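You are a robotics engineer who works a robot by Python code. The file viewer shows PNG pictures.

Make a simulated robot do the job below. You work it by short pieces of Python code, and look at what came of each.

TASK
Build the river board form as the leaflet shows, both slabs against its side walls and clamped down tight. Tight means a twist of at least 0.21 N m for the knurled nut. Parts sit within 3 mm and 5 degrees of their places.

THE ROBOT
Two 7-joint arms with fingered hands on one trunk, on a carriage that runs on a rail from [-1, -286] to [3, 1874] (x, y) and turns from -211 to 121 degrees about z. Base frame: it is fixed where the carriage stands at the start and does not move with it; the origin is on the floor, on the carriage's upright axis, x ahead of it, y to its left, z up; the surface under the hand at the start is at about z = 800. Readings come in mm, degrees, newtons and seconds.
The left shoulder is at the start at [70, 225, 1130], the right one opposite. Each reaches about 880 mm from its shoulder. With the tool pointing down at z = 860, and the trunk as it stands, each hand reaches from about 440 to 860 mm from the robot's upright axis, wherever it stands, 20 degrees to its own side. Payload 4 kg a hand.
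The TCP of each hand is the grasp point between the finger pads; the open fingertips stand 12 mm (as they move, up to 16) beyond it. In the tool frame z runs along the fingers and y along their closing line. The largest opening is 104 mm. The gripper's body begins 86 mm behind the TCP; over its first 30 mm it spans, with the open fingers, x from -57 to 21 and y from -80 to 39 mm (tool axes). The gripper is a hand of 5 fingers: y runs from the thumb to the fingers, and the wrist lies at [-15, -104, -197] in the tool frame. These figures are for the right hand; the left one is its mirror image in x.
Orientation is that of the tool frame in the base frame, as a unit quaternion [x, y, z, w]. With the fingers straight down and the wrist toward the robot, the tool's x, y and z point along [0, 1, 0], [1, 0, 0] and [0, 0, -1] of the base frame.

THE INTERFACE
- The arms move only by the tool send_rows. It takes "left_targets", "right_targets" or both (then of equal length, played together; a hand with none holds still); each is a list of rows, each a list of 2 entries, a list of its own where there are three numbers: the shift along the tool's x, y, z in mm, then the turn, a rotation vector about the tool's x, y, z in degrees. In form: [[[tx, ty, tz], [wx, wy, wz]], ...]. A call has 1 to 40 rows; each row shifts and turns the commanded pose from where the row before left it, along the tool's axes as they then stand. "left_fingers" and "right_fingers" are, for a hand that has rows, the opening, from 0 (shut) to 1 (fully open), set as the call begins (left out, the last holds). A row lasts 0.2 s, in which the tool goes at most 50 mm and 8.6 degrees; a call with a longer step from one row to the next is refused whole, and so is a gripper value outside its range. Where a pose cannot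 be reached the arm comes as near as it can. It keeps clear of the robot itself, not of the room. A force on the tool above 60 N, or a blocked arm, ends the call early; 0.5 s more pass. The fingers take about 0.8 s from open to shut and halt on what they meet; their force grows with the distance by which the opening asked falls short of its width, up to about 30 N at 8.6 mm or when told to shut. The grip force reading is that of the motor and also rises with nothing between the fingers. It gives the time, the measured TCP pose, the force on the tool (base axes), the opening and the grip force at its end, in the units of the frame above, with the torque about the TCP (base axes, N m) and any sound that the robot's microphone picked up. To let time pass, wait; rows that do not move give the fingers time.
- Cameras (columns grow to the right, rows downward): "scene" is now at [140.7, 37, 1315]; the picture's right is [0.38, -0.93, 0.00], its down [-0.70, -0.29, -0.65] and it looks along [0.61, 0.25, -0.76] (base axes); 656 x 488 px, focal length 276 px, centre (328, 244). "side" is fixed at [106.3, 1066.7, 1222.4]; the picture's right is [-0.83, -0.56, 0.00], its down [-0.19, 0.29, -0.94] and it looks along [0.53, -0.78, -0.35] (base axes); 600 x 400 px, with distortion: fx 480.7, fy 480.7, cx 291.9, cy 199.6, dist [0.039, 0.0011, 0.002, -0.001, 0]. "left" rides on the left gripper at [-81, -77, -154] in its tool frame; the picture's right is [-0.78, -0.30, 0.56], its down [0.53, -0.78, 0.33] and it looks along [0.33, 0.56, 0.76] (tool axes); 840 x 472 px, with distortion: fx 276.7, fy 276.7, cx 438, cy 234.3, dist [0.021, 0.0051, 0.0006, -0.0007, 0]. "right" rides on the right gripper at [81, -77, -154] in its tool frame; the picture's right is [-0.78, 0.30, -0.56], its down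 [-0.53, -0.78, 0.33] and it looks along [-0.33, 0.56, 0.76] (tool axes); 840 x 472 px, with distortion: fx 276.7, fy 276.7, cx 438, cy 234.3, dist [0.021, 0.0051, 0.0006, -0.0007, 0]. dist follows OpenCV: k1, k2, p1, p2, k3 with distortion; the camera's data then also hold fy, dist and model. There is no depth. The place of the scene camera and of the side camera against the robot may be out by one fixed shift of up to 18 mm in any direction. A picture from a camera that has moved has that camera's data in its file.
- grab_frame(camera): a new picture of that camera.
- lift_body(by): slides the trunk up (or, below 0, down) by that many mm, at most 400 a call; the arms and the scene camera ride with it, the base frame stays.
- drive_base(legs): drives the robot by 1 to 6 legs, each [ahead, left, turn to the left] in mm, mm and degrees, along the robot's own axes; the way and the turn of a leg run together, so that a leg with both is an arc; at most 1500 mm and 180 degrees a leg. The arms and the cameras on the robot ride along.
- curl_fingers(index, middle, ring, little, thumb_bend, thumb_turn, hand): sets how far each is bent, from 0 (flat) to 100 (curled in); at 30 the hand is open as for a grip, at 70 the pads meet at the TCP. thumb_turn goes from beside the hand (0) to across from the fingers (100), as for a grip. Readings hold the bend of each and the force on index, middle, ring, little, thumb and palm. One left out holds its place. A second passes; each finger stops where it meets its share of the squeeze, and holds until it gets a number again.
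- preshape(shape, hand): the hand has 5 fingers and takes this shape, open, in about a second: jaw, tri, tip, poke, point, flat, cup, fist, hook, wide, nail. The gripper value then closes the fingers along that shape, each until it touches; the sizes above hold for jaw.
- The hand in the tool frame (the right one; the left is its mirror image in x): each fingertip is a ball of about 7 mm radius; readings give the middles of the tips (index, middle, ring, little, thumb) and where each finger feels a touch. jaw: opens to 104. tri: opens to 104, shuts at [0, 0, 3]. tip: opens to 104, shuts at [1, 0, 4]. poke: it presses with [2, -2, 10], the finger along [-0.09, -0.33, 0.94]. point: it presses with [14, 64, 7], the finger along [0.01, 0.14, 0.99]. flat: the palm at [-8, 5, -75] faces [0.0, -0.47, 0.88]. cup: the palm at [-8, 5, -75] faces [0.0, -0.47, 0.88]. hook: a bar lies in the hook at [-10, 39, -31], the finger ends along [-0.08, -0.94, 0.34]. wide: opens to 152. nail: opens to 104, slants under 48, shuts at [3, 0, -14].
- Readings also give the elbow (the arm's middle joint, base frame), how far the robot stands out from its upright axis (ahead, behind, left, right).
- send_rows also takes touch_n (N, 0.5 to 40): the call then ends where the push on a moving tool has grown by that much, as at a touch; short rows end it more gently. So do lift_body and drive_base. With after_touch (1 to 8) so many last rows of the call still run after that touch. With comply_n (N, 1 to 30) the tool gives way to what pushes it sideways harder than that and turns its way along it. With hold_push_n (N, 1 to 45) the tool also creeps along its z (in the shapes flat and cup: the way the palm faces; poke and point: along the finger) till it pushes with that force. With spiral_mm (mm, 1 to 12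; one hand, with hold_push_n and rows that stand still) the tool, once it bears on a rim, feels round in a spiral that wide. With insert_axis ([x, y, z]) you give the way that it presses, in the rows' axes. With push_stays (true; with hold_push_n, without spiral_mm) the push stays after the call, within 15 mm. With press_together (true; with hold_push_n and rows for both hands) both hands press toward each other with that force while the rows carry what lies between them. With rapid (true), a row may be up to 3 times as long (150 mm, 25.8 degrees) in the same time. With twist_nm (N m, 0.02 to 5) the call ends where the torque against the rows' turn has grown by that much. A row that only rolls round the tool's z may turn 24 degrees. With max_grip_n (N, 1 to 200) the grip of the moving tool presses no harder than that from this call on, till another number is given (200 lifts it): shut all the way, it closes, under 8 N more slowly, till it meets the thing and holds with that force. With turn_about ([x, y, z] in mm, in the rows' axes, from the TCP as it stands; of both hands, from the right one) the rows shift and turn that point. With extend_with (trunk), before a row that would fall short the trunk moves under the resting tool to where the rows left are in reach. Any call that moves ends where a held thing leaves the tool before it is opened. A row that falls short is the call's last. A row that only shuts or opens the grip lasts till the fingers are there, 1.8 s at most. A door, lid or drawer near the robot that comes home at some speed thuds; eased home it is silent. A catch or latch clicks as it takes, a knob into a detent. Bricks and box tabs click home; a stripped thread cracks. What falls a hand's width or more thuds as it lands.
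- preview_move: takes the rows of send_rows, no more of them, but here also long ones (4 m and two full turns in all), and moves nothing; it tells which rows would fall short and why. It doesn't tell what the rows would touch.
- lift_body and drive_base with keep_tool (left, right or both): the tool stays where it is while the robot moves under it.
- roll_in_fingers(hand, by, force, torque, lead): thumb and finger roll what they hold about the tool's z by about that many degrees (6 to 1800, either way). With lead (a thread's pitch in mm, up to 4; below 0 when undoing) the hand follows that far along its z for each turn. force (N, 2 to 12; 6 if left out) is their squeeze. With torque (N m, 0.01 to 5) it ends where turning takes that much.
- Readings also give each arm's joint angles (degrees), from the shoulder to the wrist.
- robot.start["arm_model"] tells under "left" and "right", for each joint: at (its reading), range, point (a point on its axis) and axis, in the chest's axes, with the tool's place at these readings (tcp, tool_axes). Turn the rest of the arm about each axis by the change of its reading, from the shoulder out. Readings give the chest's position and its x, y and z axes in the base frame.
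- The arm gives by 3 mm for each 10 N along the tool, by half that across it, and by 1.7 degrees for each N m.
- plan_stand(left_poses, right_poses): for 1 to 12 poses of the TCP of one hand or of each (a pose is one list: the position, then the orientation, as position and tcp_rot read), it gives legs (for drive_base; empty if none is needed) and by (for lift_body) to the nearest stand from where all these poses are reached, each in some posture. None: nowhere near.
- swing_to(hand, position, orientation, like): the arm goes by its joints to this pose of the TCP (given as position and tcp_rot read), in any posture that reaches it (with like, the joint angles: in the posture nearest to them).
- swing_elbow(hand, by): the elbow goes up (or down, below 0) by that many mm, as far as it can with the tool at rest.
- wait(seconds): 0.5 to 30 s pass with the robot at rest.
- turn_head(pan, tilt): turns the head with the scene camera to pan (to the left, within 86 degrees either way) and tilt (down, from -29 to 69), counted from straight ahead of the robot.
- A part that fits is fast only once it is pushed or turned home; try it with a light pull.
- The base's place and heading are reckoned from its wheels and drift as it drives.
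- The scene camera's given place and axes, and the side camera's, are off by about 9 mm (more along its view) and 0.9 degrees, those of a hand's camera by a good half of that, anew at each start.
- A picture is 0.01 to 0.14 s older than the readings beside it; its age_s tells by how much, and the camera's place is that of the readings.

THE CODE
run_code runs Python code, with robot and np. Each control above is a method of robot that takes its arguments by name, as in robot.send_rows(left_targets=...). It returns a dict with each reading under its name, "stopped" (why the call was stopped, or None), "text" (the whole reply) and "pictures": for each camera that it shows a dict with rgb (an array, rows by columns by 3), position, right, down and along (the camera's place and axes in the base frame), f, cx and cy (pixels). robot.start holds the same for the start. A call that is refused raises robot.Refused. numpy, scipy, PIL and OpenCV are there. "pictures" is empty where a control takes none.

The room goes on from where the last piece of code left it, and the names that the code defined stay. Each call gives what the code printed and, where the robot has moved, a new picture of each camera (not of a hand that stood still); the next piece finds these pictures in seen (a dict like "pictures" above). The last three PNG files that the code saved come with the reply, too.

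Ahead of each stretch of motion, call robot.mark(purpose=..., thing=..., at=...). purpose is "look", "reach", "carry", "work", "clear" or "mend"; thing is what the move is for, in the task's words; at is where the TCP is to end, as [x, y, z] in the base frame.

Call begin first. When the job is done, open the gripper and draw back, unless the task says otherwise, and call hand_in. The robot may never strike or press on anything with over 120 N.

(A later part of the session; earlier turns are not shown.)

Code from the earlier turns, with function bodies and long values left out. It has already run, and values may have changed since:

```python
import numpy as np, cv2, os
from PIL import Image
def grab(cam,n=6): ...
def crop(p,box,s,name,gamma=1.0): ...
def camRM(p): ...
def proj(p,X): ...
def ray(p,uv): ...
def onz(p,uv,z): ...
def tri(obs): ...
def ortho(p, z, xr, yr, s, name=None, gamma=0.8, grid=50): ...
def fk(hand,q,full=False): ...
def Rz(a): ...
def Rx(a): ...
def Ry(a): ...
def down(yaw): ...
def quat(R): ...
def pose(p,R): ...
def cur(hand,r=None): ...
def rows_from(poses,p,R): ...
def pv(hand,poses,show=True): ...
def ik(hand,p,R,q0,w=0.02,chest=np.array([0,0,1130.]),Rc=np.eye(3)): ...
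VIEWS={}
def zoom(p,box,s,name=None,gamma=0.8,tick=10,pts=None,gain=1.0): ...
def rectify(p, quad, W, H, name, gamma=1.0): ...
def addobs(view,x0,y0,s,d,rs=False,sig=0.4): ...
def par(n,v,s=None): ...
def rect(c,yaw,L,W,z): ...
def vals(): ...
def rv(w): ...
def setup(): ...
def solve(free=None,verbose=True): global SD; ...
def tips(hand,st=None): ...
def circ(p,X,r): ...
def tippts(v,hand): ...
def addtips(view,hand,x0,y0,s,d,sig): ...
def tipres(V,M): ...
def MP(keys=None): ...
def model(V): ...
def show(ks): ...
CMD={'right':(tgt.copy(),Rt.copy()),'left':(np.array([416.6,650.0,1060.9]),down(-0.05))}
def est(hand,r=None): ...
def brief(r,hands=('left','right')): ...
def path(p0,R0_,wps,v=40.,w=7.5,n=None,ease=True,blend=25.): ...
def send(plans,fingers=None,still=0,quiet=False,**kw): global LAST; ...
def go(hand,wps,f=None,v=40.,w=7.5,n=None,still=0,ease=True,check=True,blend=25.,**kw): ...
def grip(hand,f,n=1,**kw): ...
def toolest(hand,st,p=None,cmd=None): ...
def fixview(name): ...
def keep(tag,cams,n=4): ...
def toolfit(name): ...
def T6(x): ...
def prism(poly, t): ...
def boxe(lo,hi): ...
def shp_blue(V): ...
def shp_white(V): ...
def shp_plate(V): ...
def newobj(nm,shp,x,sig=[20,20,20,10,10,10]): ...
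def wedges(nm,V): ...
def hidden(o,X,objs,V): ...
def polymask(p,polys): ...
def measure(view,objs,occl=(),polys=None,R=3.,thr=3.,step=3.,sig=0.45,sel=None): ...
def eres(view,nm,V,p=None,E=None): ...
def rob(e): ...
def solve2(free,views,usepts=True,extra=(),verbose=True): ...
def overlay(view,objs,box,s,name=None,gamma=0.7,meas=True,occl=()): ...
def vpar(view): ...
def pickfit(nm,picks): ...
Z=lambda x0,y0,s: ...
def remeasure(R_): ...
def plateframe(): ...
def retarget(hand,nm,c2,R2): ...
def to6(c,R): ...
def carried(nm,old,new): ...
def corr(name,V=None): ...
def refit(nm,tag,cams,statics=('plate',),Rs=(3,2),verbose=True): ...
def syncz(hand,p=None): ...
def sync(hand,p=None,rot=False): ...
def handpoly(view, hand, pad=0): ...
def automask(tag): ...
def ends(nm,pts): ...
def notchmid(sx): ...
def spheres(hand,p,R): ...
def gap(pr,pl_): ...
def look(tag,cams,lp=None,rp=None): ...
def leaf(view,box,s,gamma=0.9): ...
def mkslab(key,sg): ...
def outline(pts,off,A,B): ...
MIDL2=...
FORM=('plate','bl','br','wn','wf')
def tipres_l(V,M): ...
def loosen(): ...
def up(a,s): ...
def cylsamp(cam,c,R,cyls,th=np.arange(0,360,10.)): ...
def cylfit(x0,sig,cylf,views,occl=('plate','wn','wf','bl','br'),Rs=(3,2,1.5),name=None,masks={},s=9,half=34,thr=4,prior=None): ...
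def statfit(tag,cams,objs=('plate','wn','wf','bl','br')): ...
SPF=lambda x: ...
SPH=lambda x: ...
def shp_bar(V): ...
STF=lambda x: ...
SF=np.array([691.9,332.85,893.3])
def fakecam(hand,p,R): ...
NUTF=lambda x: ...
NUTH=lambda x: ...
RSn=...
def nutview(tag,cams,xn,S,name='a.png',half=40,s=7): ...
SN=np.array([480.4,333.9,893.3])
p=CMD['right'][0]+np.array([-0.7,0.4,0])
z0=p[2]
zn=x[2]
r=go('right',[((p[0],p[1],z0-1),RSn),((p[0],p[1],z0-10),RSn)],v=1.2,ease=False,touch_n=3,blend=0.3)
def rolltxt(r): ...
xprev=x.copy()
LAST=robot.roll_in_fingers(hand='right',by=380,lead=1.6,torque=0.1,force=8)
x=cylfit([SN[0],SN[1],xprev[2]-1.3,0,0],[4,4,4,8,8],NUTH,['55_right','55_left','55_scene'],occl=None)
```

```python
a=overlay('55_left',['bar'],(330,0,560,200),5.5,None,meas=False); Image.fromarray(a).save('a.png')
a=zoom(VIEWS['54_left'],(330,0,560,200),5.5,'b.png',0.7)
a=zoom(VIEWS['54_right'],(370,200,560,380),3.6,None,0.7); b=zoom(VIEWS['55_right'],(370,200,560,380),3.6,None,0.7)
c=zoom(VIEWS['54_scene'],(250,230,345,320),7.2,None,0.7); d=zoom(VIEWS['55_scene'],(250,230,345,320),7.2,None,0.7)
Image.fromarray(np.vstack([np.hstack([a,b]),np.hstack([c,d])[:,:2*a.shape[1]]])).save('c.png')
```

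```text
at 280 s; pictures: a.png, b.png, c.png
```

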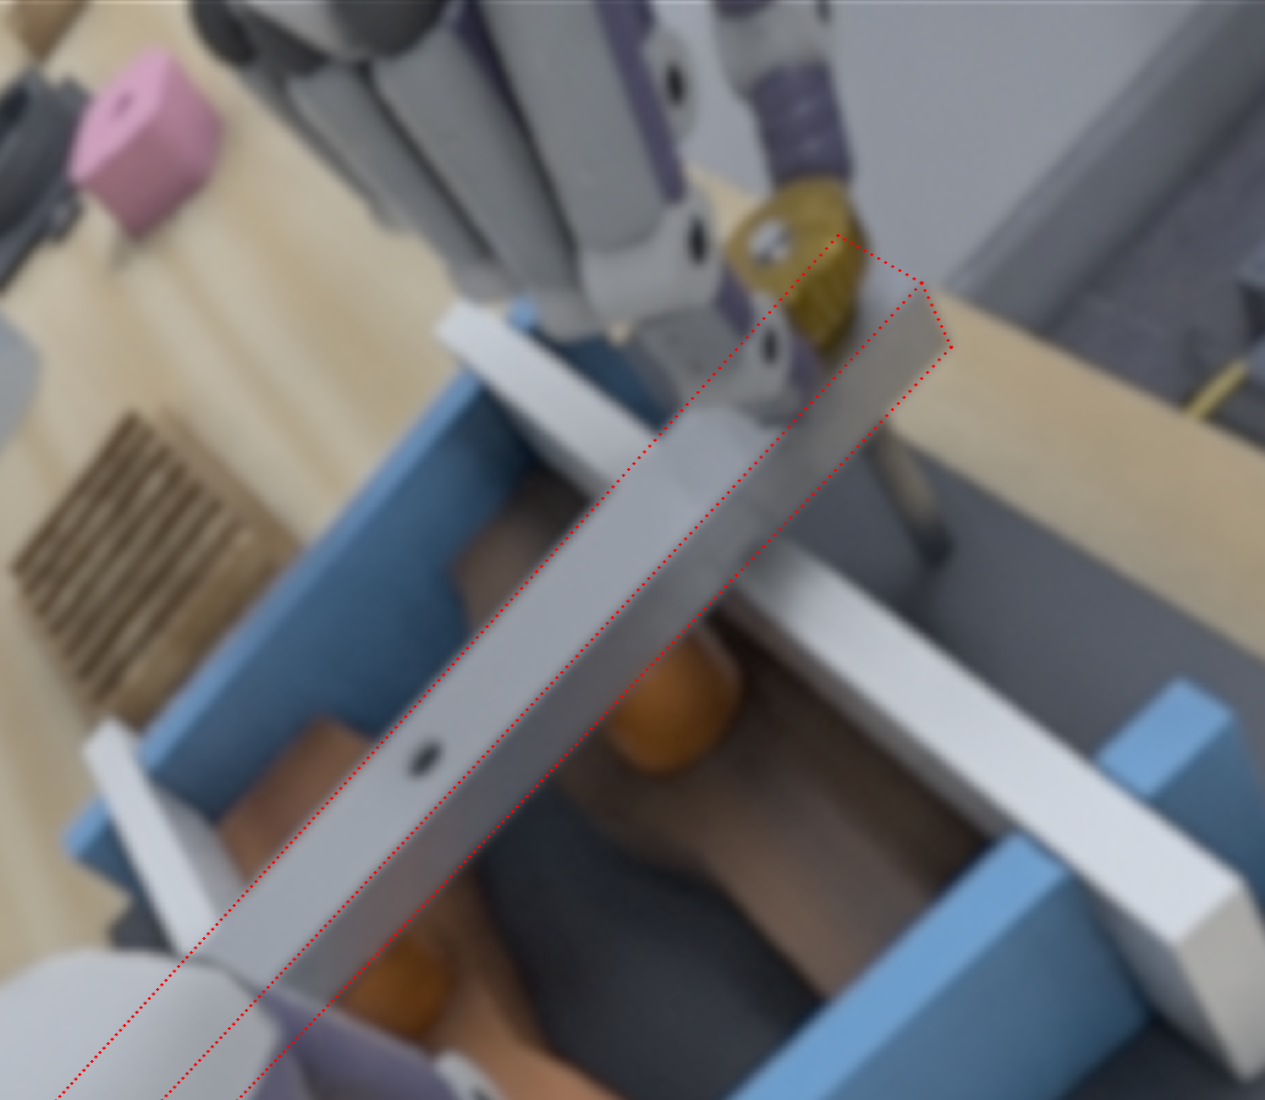

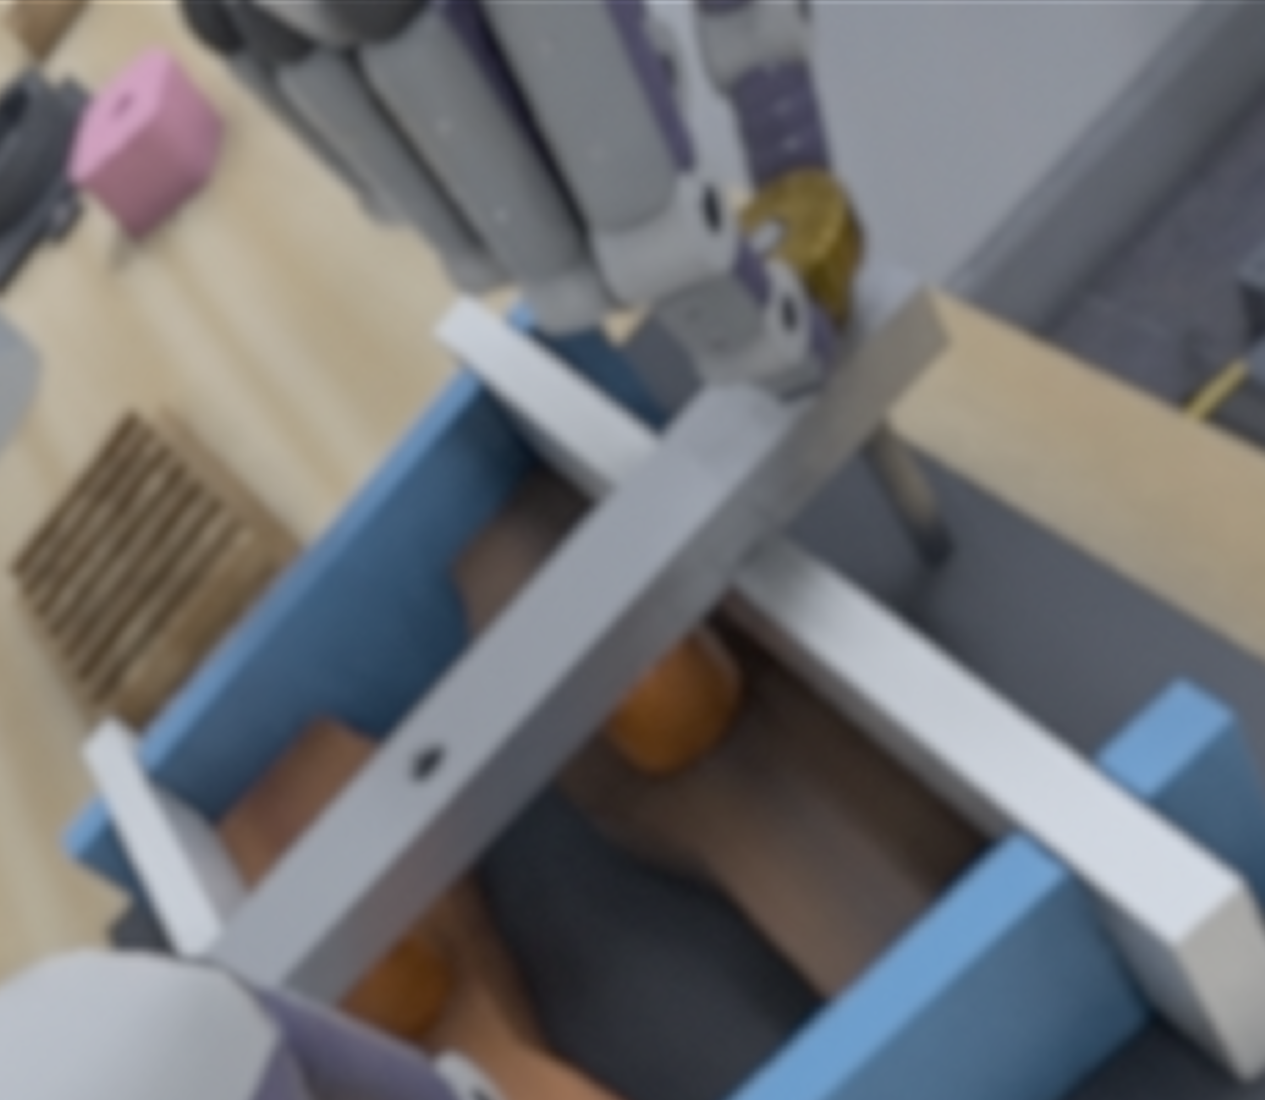

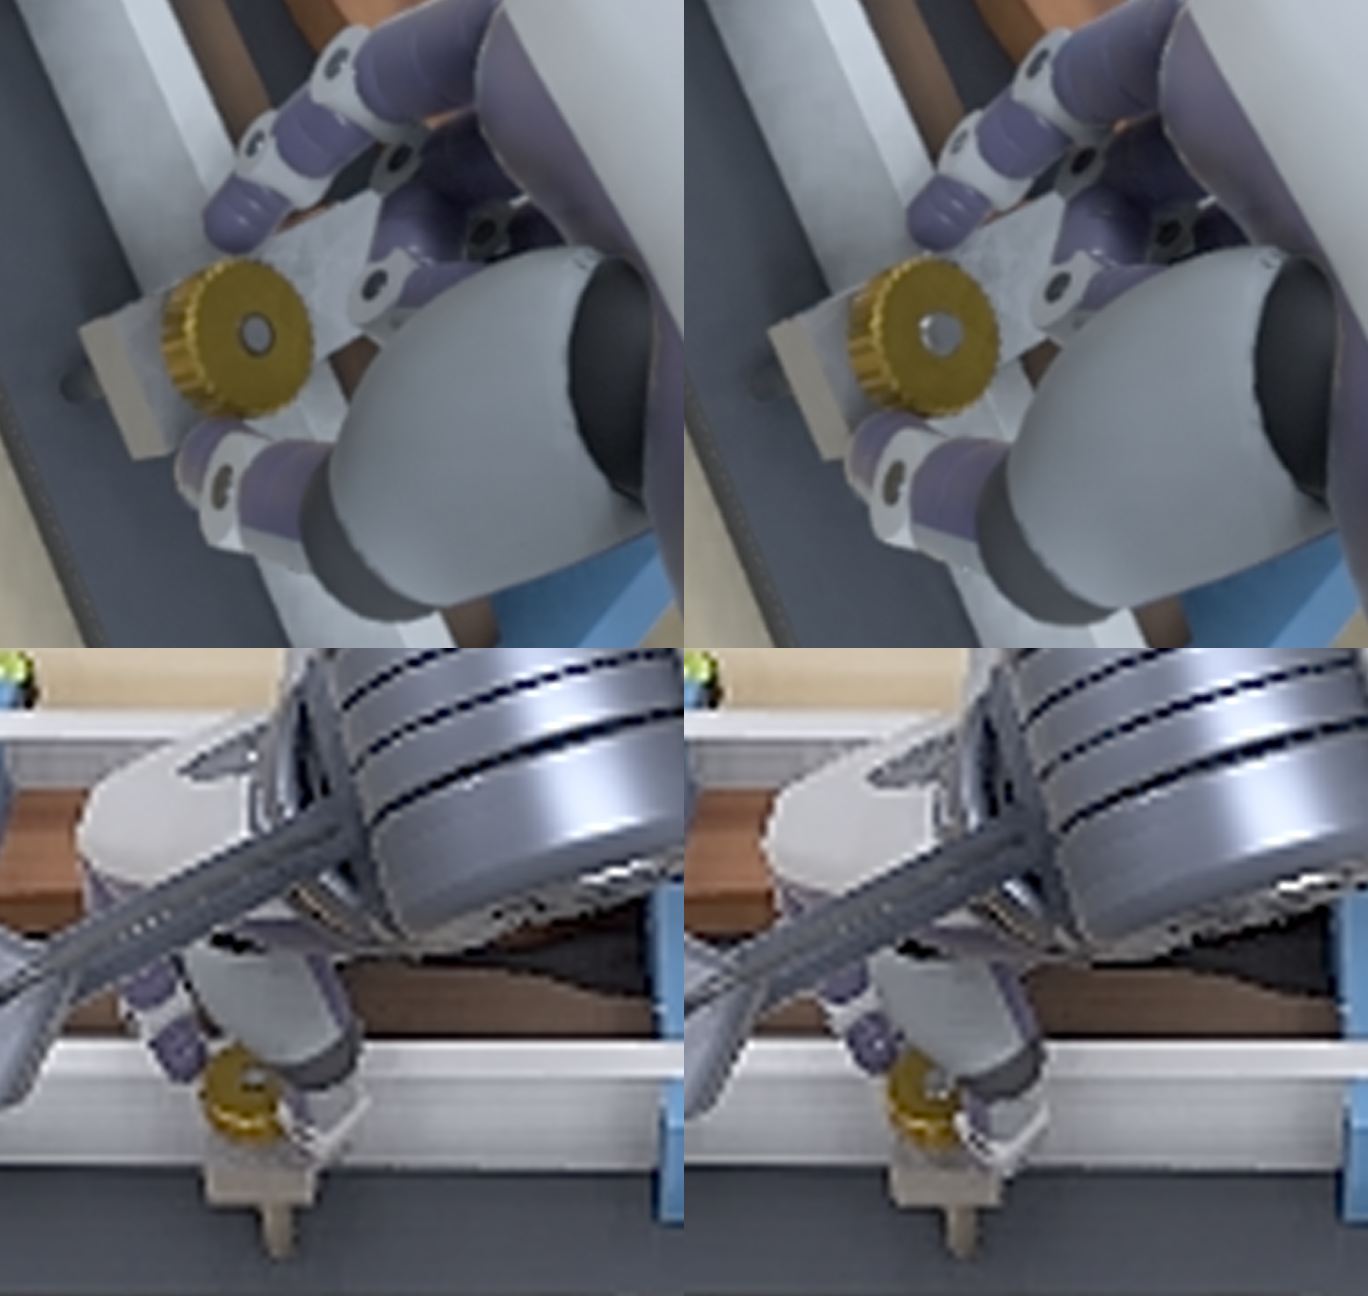

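```python
print(syncz('right',corr('55_right')))
p=CMD['right'][0].copy(); RNf=down(25); RL=down(-63)
robot.mark(purpose='reach',thing='knurled nut',at=[767.2,156.8,816.6])
grip('right',44/104,1,quiet=True)
pr=path(*CMD['right'],[((p[0],p[1],922),RSn),((560,275,935),down(36)),((742,168,900),RNf),((767.6,157.0,865),RNf),((767.6,157.0,842),RNf)],34,7,blend=16)
pl=path(*CMD['left'],[((722,480,915),RL)],20,5,n=len(pr))
print(len(pr),gap(pr,pl))
t=robot.preview_move(left_targets=rows_from(pl,*CMD['left']),right_targets=rows_from(pr,*CMD['right']))['text']; print(t[:200])
assert 'fall short' not in t and gap(pr,pl).min()>25
r=send({'left':pl,'right':pr})
print(r['right_fingertips'],r['right_bend'])
look('56',('left','right','scene','side'),lp=MIDL2)
refit('bar','56',('left','right','scene'),statics=FORM,Rs=(3,2,1.5))
ends('bar',[(105.7,0,0),(-105.7,0,0)])
overlay('56_left',['bar'],(400,0,700,200),4.5,'a.png',meas=False)
x=cylfit([767.2,156.8,817.8,0,0],[3,3,1,.01,.01],NUTH,['56_right','56_left','56_scene','50_right'],name='b.png',half=32,s=7)
print(toolest('right',LAST,corr('56_right')))
```

```text
[478.64 335.11 889.61]
14 [128. 133. 138. 146. 154. 163. 174. 187. 201. 217. 220. 220. 220. 220.]
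every row is in reach
left fingertips at the last pose, as now bent (base frame): [[730.0, 450.0, 910.0], [745.0, 458.0, 910.0], [761.0, 466.0, 914.0], [775.0, 471.0, 926.0], [708.0, 507.0, 911.0]]
ri
t 283.6 stopped: None | chest [1.2, 253.6, 1129.4]
left pos [721.7 479.2 913.6] fk [722.59 480.17 915.05] cmd [722. 480. 915.] rot err [-0.28  0.17 -0.07] 
   F [-0.3, -0.4, 0.2] T [0.02, 0.02, 0.04] w 45.8 grip 0.0 ff [0.0, 0.0, 0.0, 0.0, 0.1, 0.0] q [74.9, 26.4, -50.6, 43.9, 86.6, -79.0, -53.6]
right pos [766.7 157.1 839.3] fk [768.21 157.76 841.49] cmd [767.6 157.  842. ] rot err [ 0.28  0.23 -0.09] 
   F [0.4, -0.2, -0.7] T [-0.01, 0.0, 0.0] w 44.4 grip 0.0 ff [0.0, 0.0, 0.1, 0.1, 0.0, 0.1] q [89.5, 15.2, -110.5, 47.8, 98.3, -37.8, 9.4]
   left joints allow a turn about the tool's z of : [10.0, -160.0]
   right joints allow a turn about the tool's z of : [70.0, -30.0]
[[-0.1, 29.3, 3.7], [-9.1, -3.2, -46.9], [-25.2, -6.8, -54.7], [-37.2, -8.1, -62.3], [-0.2, -29.5, 3.0]] [53.0, 93.0, 95.0, 96.0, 55.0, 100.0]
56_left/bar n468 med0.10 | 56_left/plate n293 med0.42 | 56_left/bl n208 med0.19 | 56_left/br n58 med0.16 | 56_left/wn n1 med1.58 | 56_left/wf n183 med0.47 | 56_right/bar n19 med0.09 | 56_right/plate n126 med0.35 | 56_right/br n44 med0.34 | 56_right/wf n144 med0.14 | 56_scene/bar n25 med0.26 | 56_scene/plate n140 med0.17 | 56_scene/bl n28 med0.04 | 56_scene/br n11 med0.11 | 56_scene/wn n94 med0.12 | 56_scene/wf n74 med0.20
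o_bar [586.78 333.02 873.81  -1.34  -0.02  -0.33] +- [0.11 0.25 0.29 0.21 0.18 0.15]
v_56_left [-0.12  0.72 -0.02 -0.02  0.03  0.  ] +- [0.22 0.12 0.22 0.04 0.05 0.03]
v_56_right [ 0.65  0.74 -3.71 -0.01 -0.01  0.02] +- [0.15 0.14 0.23 0.06 0.05 0.03]
v_56_scene [ 0.12 -0.22  0.02 -0.01 -0.   -0.02] +- [0.35 0.35 0.47 0.03 0.03 0.03]
bar in plate frame [ 0.77 -0.36 59.31 -1.34 -0.02 -0.16]
[106.47  -0.65  59.34]
[-104.93   -0.06   59.28]
fit [766.72 157.4  818.18  -0.    -0.  ] +- [0.19 0.13 0.19 0.01 0.01] 56_right n90 med0.48 | 56_left n111 med0.33 | 56_scene n116 med0.28 | 50_right n115 med0.21
(array([767.29, 156.35, 841.29]), array([[-0.42,  0.91, -0.  ],
       [ 0.91,  0.42, -0.  ],
       [-0.  , -0.  , -1.  ]]), [array([766.7, 157.1, 839.3]), array([767.78, 156.76, 842.33]), array([767.39, 155.2 , 842.24])])
at 284 s; pictures: scene, right, left, side, a.png, b.png
```

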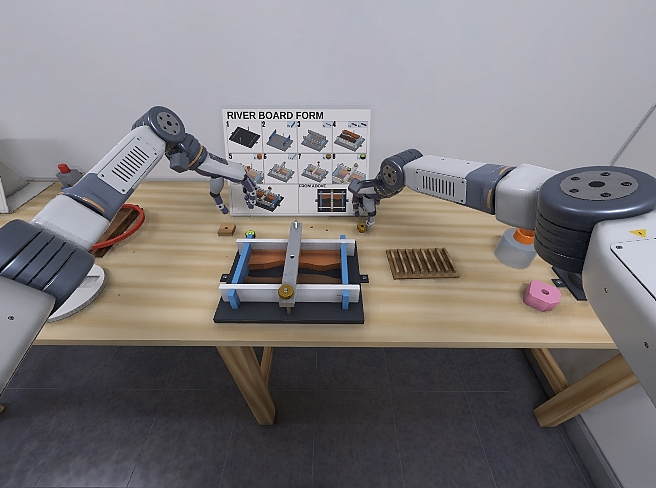

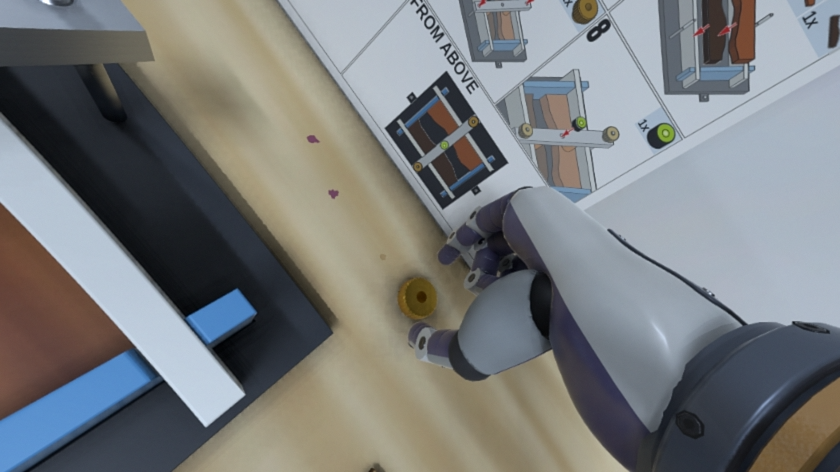

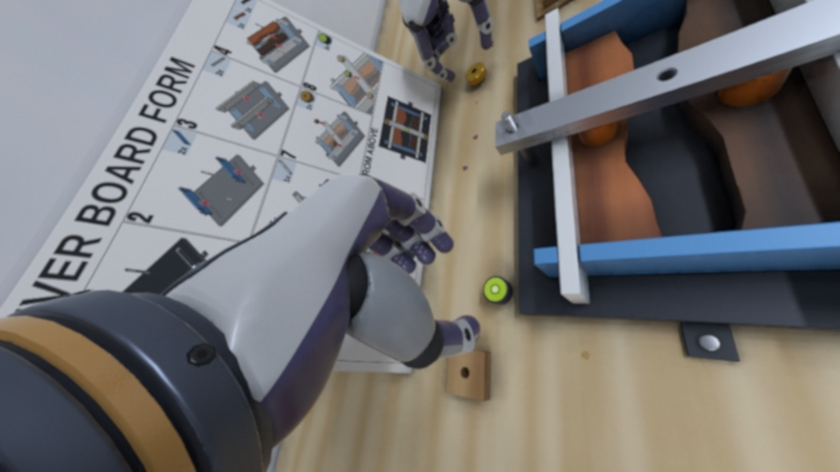

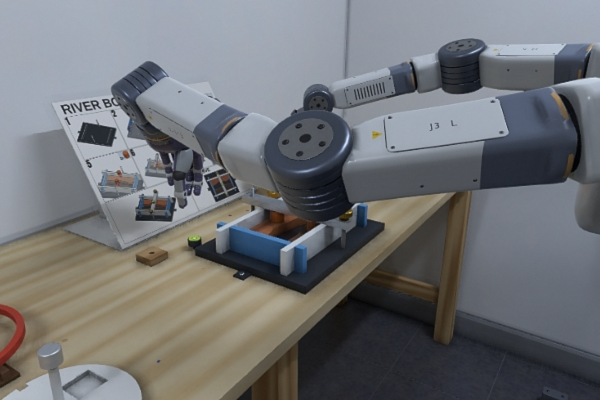

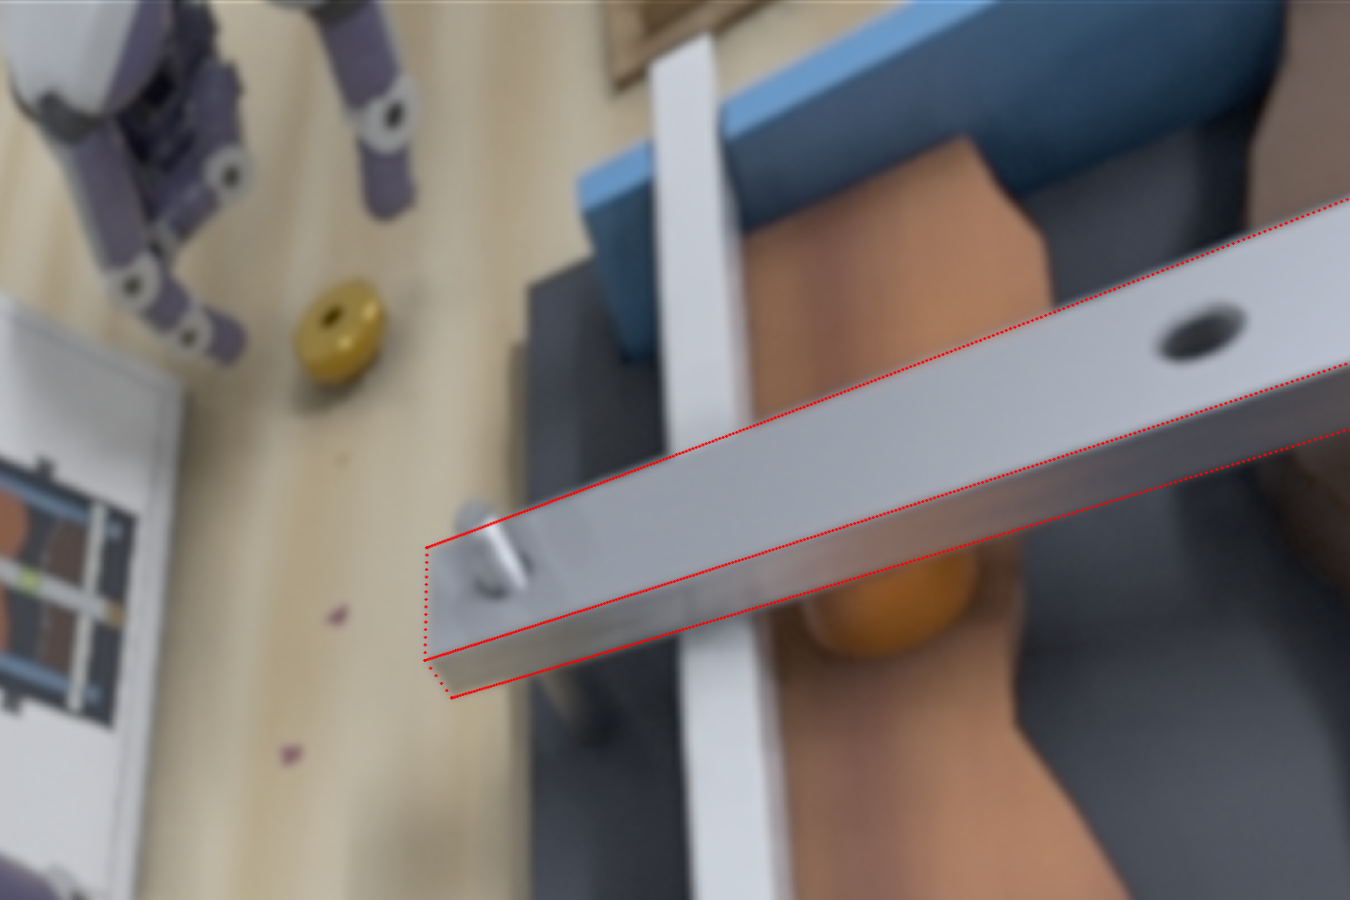

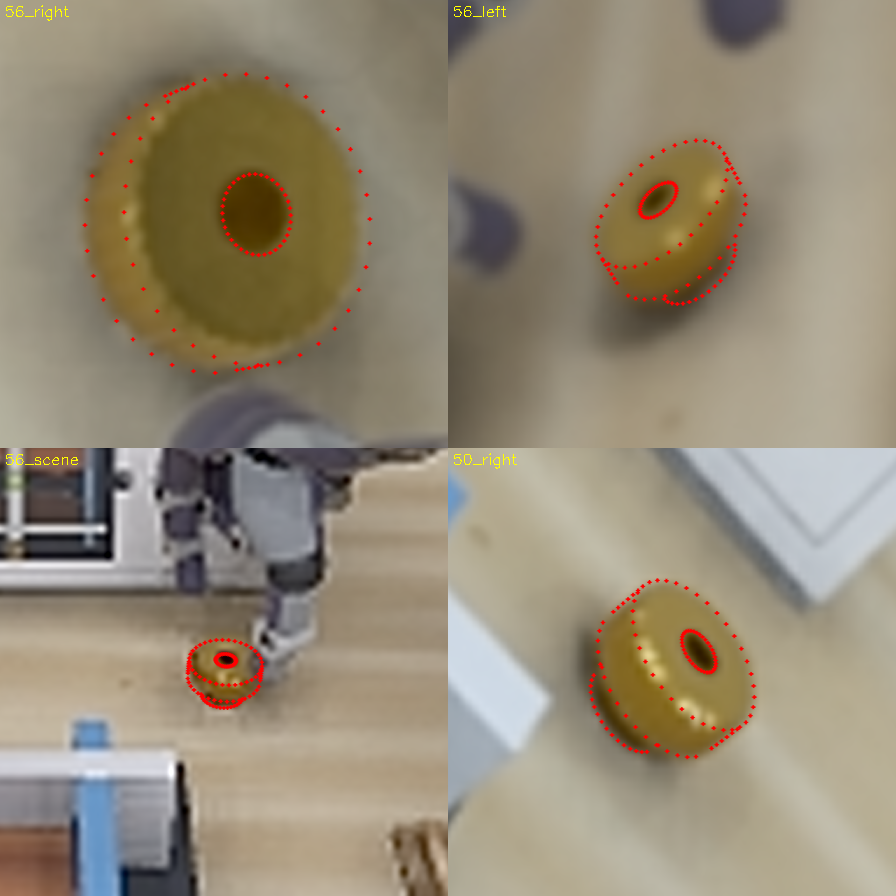

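```python
r=go('right',[((767.3,157.6,816.6),RNf)],v=8,touch_n=3)
print(tips('right')[[0,4]], tips('right')[[0,4]].mean(0))
if r['stopped'] is None:
    r=grip('right',0,5,max_grip_n=12); print(r['right_fingertips'])
    if 22<r['right_width']<31:
        RSf=down(35)
        robot.mark(purpose='carry',thing='knurled nut',at=[SF[0],SF[1],894])
        wps=[((766,158,855),RNf),((745,200,912),down(28)),((SF[0]+4,SF[1]-14,930),RSf),((SF[0],SF[1]+0.5,928),RSf),((SF[0],SF[1]+0.5,915),RSf)]
        pr=path(*CMD['right'],wps,30,7.5,blend=14); g=gap(pr,[CMD['left']]*len(pr)); print(g); assert g.min()>15
        r=go('right',wps,v=30,blend=14)
        print(r['right_fingertips'])
        look('57',('left','right','scene','side'),lp=MIDL2)
        statfit('57',('left','right','scene'),objs=FORM+('bar',))
        x=cylfit([SF[0],SF[1],917,0,0],[4,4,4,8,8],NUTH,['57_right','57_left','57_scene'],occl=None)
        print(x[:3]-SF); nutview('57',('right','left','scene'),x,SF,half=32,s=9)
```

```text
t 285.1 stopped: None | chest [1.1, 253.8, 1129.4]
right pos [767.7 157.6 814.9] fk [768.42 158.49 816.16] cmd [767.3 157.6 816.6] rot err [ 0.22  0.13 -0.25] 
   F [-0.8, -0.1, -0.2] T [0.01, -0.03, 0.0] w 44.4 grip 0.1 ff [0.0, 0.0, 0.0, 0.1, 0.1, 0.1] q [86.6, 14.2, -109.9, 45.5, 97.5, -36.2, 8.3]
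   right joints allow a turn about the tool's z of : [70.0, -20.0]
[[794.34 169.79 811.19]
 [740.99 145.08 811.91]] [767.66 157.43 811.55]
t 287.7 stopped: None | chest [1.1, 253.7, 1129.4]
right pos [767.5 157.6 814.7] fk [768.42 158.42 816.15] cmd [767.3 157.6 816.6] rot err [ 0.22  0.13 -0.25] 
   F [-0.6, -0.2, -0.3] T [-0.02, 0.0, 0.05] w 24.4 grip 11.7 ff [10.8, 0.0, 0.0, 0.0, 10.9, 0.0] q [86.6, 14.2, -109.9, 45.5, 97.5, -36.2, 8.3]
   left_mean force : [-0.02, -0.04, 0.22]
   right_mean force : [-0.24, 0.03, -0.07]
   right_touch : [[-0.1, 16.6, 4.8], None, None, None, [-0.9, -12.5, 3.1]]
   right joints allow a turn about the tool's z of : [70.0, -20.0]
[[-0.4, 19.8, 3.9], [-9.1, -2.2, -58.0], [-24.8, -5.7, -64.2], [-36.3, -6.9, -69.4], [0.3, -18.2, 3.1]]
[219. 217. 208. 201. 183. 156. 129. 103.  78.  62.  62.]
t 290.3 stopped: None | chest [2.2, 252.4, 1130.5]
right pos [693.4 333.9 914.1] fk [693.79 333.58 913.57] cmd [691.9  333.35 915.  ] rot err [-0.3   0.16 -0.54] 
   F [-0.1, 0.0, -0.5] T [0.01, -0.01, 0.0] w 24.3 grip 11.8 ff [10.8, 0.0, 0.1, 0.0, 10.9, 0.0] q [99.5, 3.1, -112.4, 59.4, 94.0, -42.1, 25.9]
   right_touch : [[0.7, 16.2, 3.2], None, None, None, [-1.4, -12.8, 2.9]]
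   right joints allow a turn about the tool's z of : [70.0, -50.0]
[[-0.4, 19.8, 3.9], [-8.9, -1.8, -59.2], [-25.5, -4.8, -64.8], [-37.3, -6.3, -69.8], [-1.3, -17.6, 3.5]]
57_left/plate n288 med0.49 | 57_left/bl n207 med0.18 | 57_left/br n56 med0.24 | 57_left/wn n4 med1.40 | 57_left/wf n185 med0.43 | 57_left/bar n469 med0.10
57_left [-0.3   1.04  0.78 -0.05  0.02 -0.03]
57_right/plate n268 med0.17 | 57_right/bl n227 med0.17 | 57_right/br n19 med0.13 | 57_right/wn n21 med1.54 | 57_right/wf n203 med0.12 | 57_right/bar n178 med0.52
57_right [-1.15 -1.2   0.85  0.06  0.02 -0.04]
57_scene/plate n144 med0.18 | 57_scene/bl n28 med0.07 | 57_scene/br n12 med0.15 | 57_scene/wn n93 med0.20 | 57_scene/wf n74 med0.19 | 57_scene/bar n25 med0.31
57_scene [ 0.26 -0.27  0.44 -0.02 -0.02 -0.  ]
fit [695.2  332.33 916.12   1.1    0.28] +- [0.15 0.12 0.18 0.86 0.86] 57_right n95 med0.28 | 57_left n99 med0.35 | 57_scene n109 med0.35
[ 3.3  -0.52 22.82]
at 290 s; pictures: scene, right, side, a.png
```

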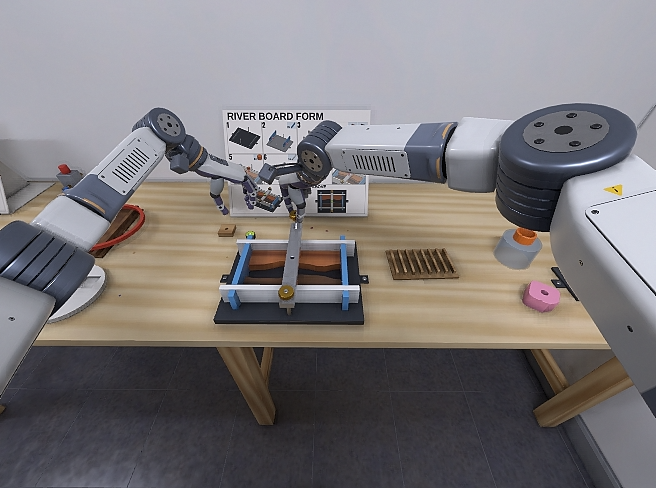

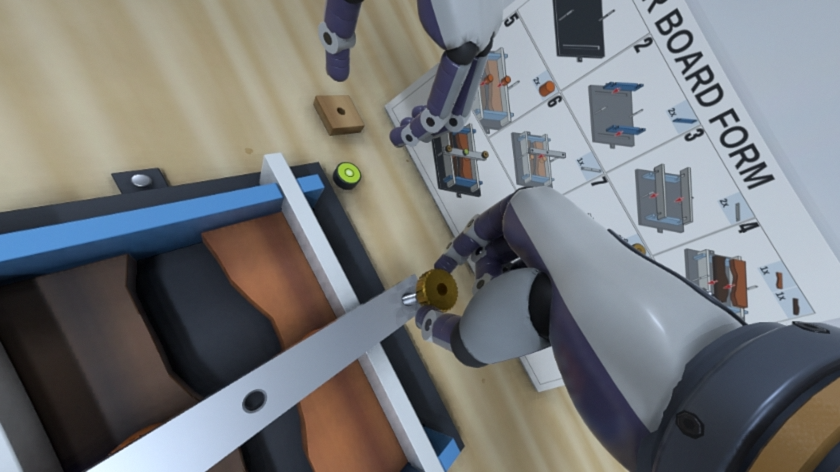

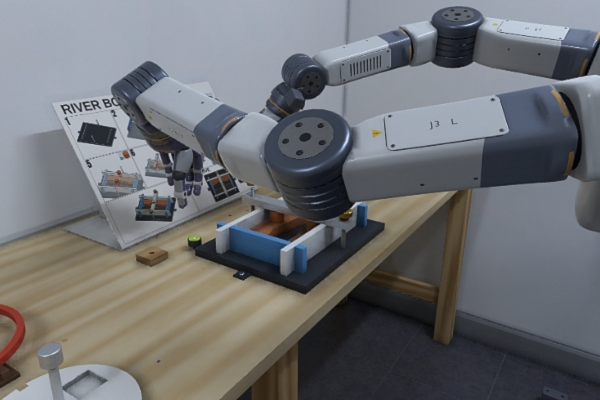

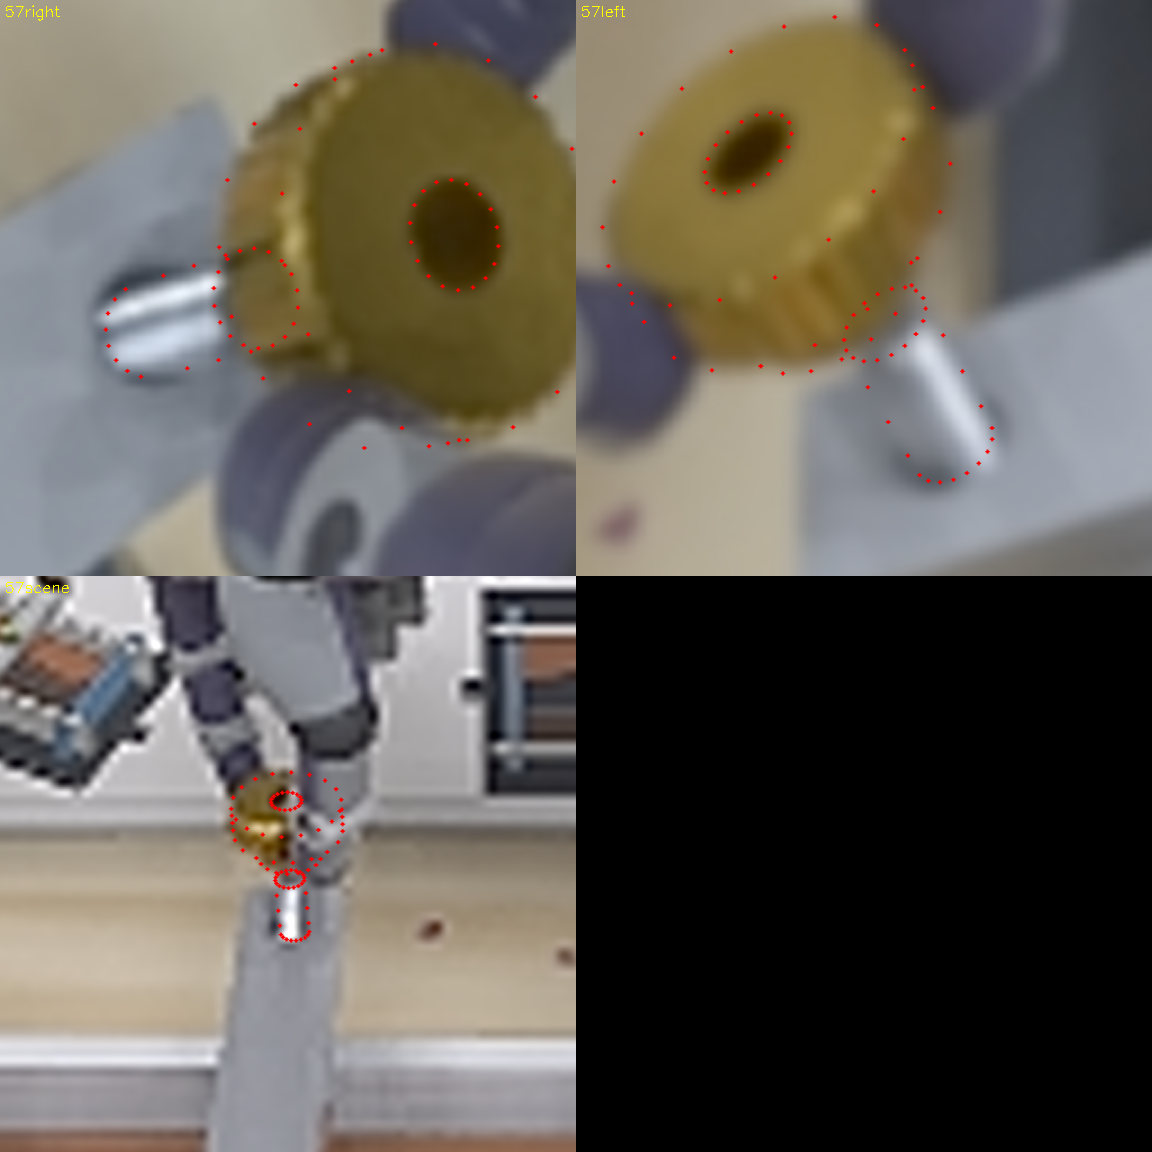

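```python
p=CMD['right'][0]+np.array([-3.5,0.4,0]); z0=p[2]; zn=x[2]
go('right',[((p[0],p[1],z0-2.5),RSf)],n=3,ease=False,quiet=True)
r=go('right',[((p[0],p[1],z0-25),RSf)],v=1.8,ease=False,touch_n=3)
if r['stopped']: print(syncz('right'))
look('58',('left','right','scene'),lp=MIDL2)
statfit('58',('left','right','scene'),objs=FORM+('bar',))
x=cylfit([SF[0],SF[1],zn+CMD['right'][0][2]-z0,0,0],[4,4,4,8,8],NUTH,['58_right','58_left','58_scene'],occl=None)
print(x[:3]-SF); nutview('58',('right','left'),x,SF,half=32,s=9)
```

```text
t 294.4 stopped: stopped in row 13 (right hand): the force on the tool changed by as much as was asked; the commanded pose now lies on the row's line, as far along as the tool got | chest [1.7, 252.7, 1130.4]
right pos [690.5 333.8 894.5] fk [690.65 333.39 893.34] cmd [688.4  333.75 890.  ] rot err [-0.2   0.11 -0.54] 
   F [-0.1, 0.3, 0.5] T [0.01, -0.01, -0.01] w 24.2 grip 11.8 ff [11.3, 0.0, 0.0, 0.0, 10.7, 0.0] q [97.8, 3.2, -113.1, 60.0, 91.8, -40.6, 27.6]
   right_touch : [[0.1, 16.2, 4.3], None, None, None, [-0.8, -13.5, 2.9]]
   right joints allow a turn about the tool's z of : [70.0, -50.0]
   stopped in row 13 (right hand) : the force on the tool changed by as much as was asked; the commanded pose now lies on the row's line, as far along as the tool got
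[690.16 333.44 893.88]
58_left/plate n277 med0.53 | 58_left/bl n208 med0.18 | 58_left/br n42 med0.22 | 58_left/wn n2 med1.60 | 58_left/wf n175 med0.46 | 58_left/bar n434 med0.10
58_left [ 0.07  0.88  0.78 -0.05  0.01 -0.02]
58_right/plate n286 med0.17 | 58_right/bl n245 med0.16 | 58_right/br n21 med0.49 | 58_right/wf n204 med0.07 | 58_right/bar n162 med0.43
58_right [-0.93 -0.25  0.64 -0.01 -0.   -0.02]
58_scene/plate n143 med0.21 | 58_scene/bl n28 med0.05 | 58_scene/br n12 med0.13 | 58_scene/wn n92 med0.18 | 58_scene/wf n74 med0.19 | 58_scene/bar n23 med0.33
58_scene [ 0.18 -0.24  0.53 -0.02 -0.02 -0.  ]
fit [692.18 332.44 895.79   0.71  -0.07] +- [0.16 0.14 0.22 0.98 0.94] 58_right n90 med0.29 | 58_left n103 med0.29 | 58_scene n112 med0.31
[ 0.28 -0.41  2.49]
at 294 s; pictures: scene, right, side, a.png
```

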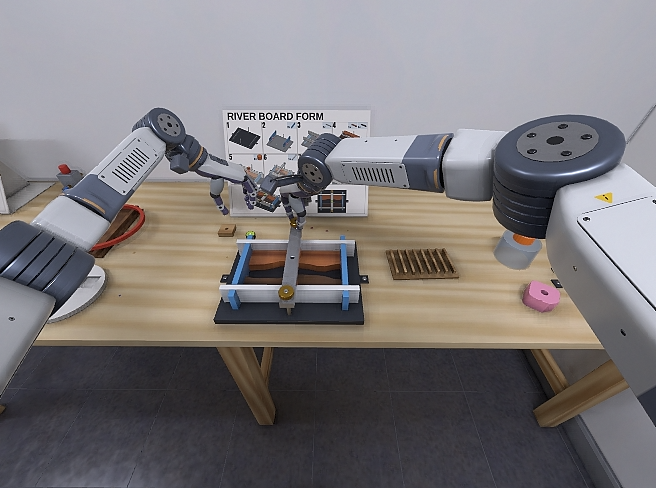

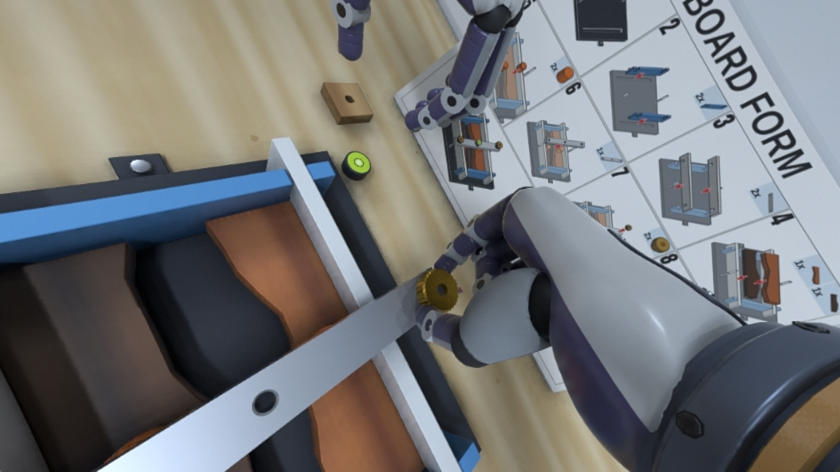

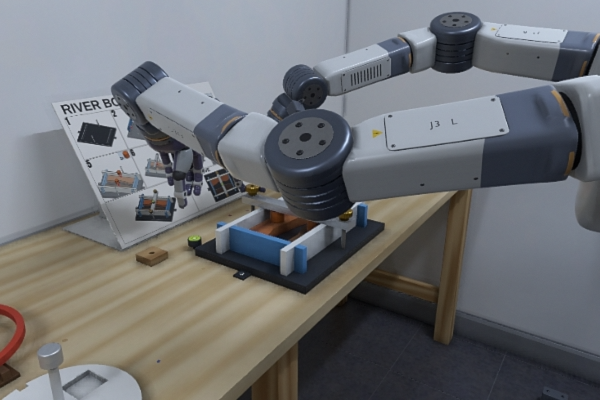

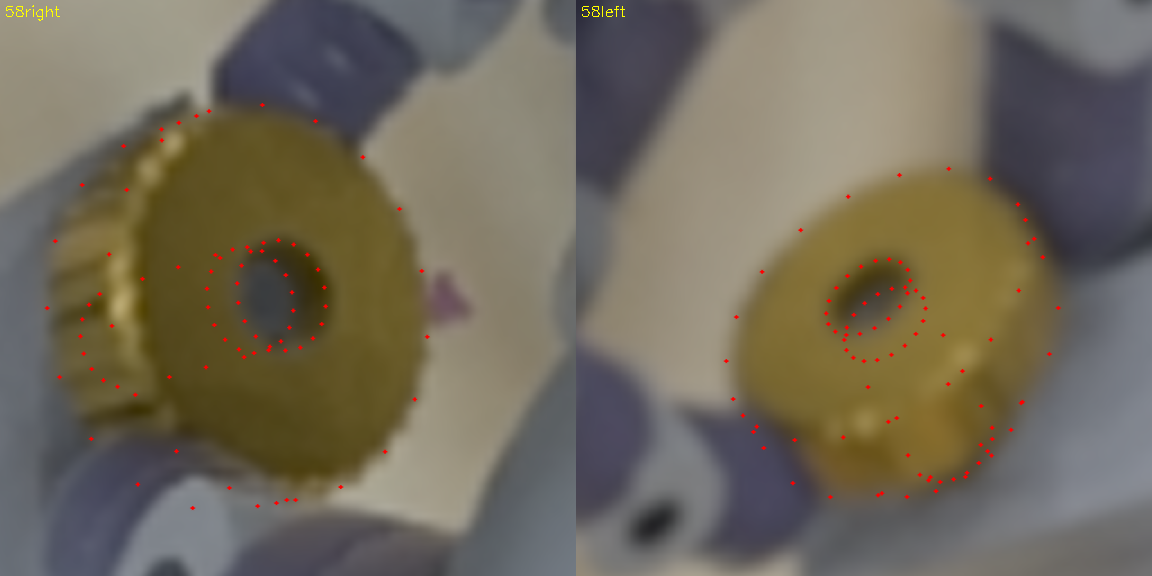

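```python
robot.mark(purpose='work',thing='knurled nut',at=[691.9,332.9,889])
xprev=x.copy()
LAST=robot.roll_in_fingers(hand='right',by=1200,lead=1.7,torque=0.1,force=7)
rolltxt(LAST)
look('59',('left','right','scene','side'),lp=MIDL2)
refit('bar','59',('left','right','scene'),statics=FORM,Rs=(3,2),verbose=False)
x=cylfit([SF[0],SF[1],891.3,0,0],[4,4,4,8,8],NUTH,['59_right','59_left','59_scene'],occl=None)
print(x[:3]-SF); nutview('59',('right','left'),x,SF,half=32,s=9)
```

```text
{'stopped': 'the twist at the wrist rose to the torque asked for', 'time_s': 368.3, 'right_position': [690.4, 335.1, 886.2], 'right_tcp_rot': [0.63, 0.777, 0.002, -0.001], 'right_force': [-0.1, 1.0, -0.1], 'right_mean force': [0.2, 0.5, 0.11], 'right_wrist_torque': [0.0, 0.01, -0.02], 'right_width': 34.0, 'right_finger_force': 0.1, 'right_shape': 'tip', 'right_bend': [56.0, 93.0, 95.0, 96.0, 56.0, 100.0], 'right_finger forces': [0.1, 0.0, 0.1, 0.1, 0.1, 0.0], 'right_fingertips': [[0.0, 24.0, 4.2], [-9.2, -4.1, -47.7], [-25.2, -6.5, -56.6], [-36.0, -7.6, -61.5], [0.2, -23.7, 2.1]], 'right_joint angles': [99.5, -1.5, -117.4, 61.2, 78.3, -48.3, 62.9], 'chest position': [1.8, 252.8, 1130.5], 'fingers rolled': 1129.0, 'strokes': 31}
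bar in plate frame [ 0.53 -0.67 58.61 -0.76  0.18 -0.34]
fit [691.87 332.96 890.88   0.56   1.04] +- [0.17 0.19 0.29 0.91 0.95] 59_right n97 med0.26 | 59_left n108 med0.30 | 59_scene n109 med0.47
[-0.03  0.11 -2.42]
at 368 s; pictures: scene, right, side, a.png
```

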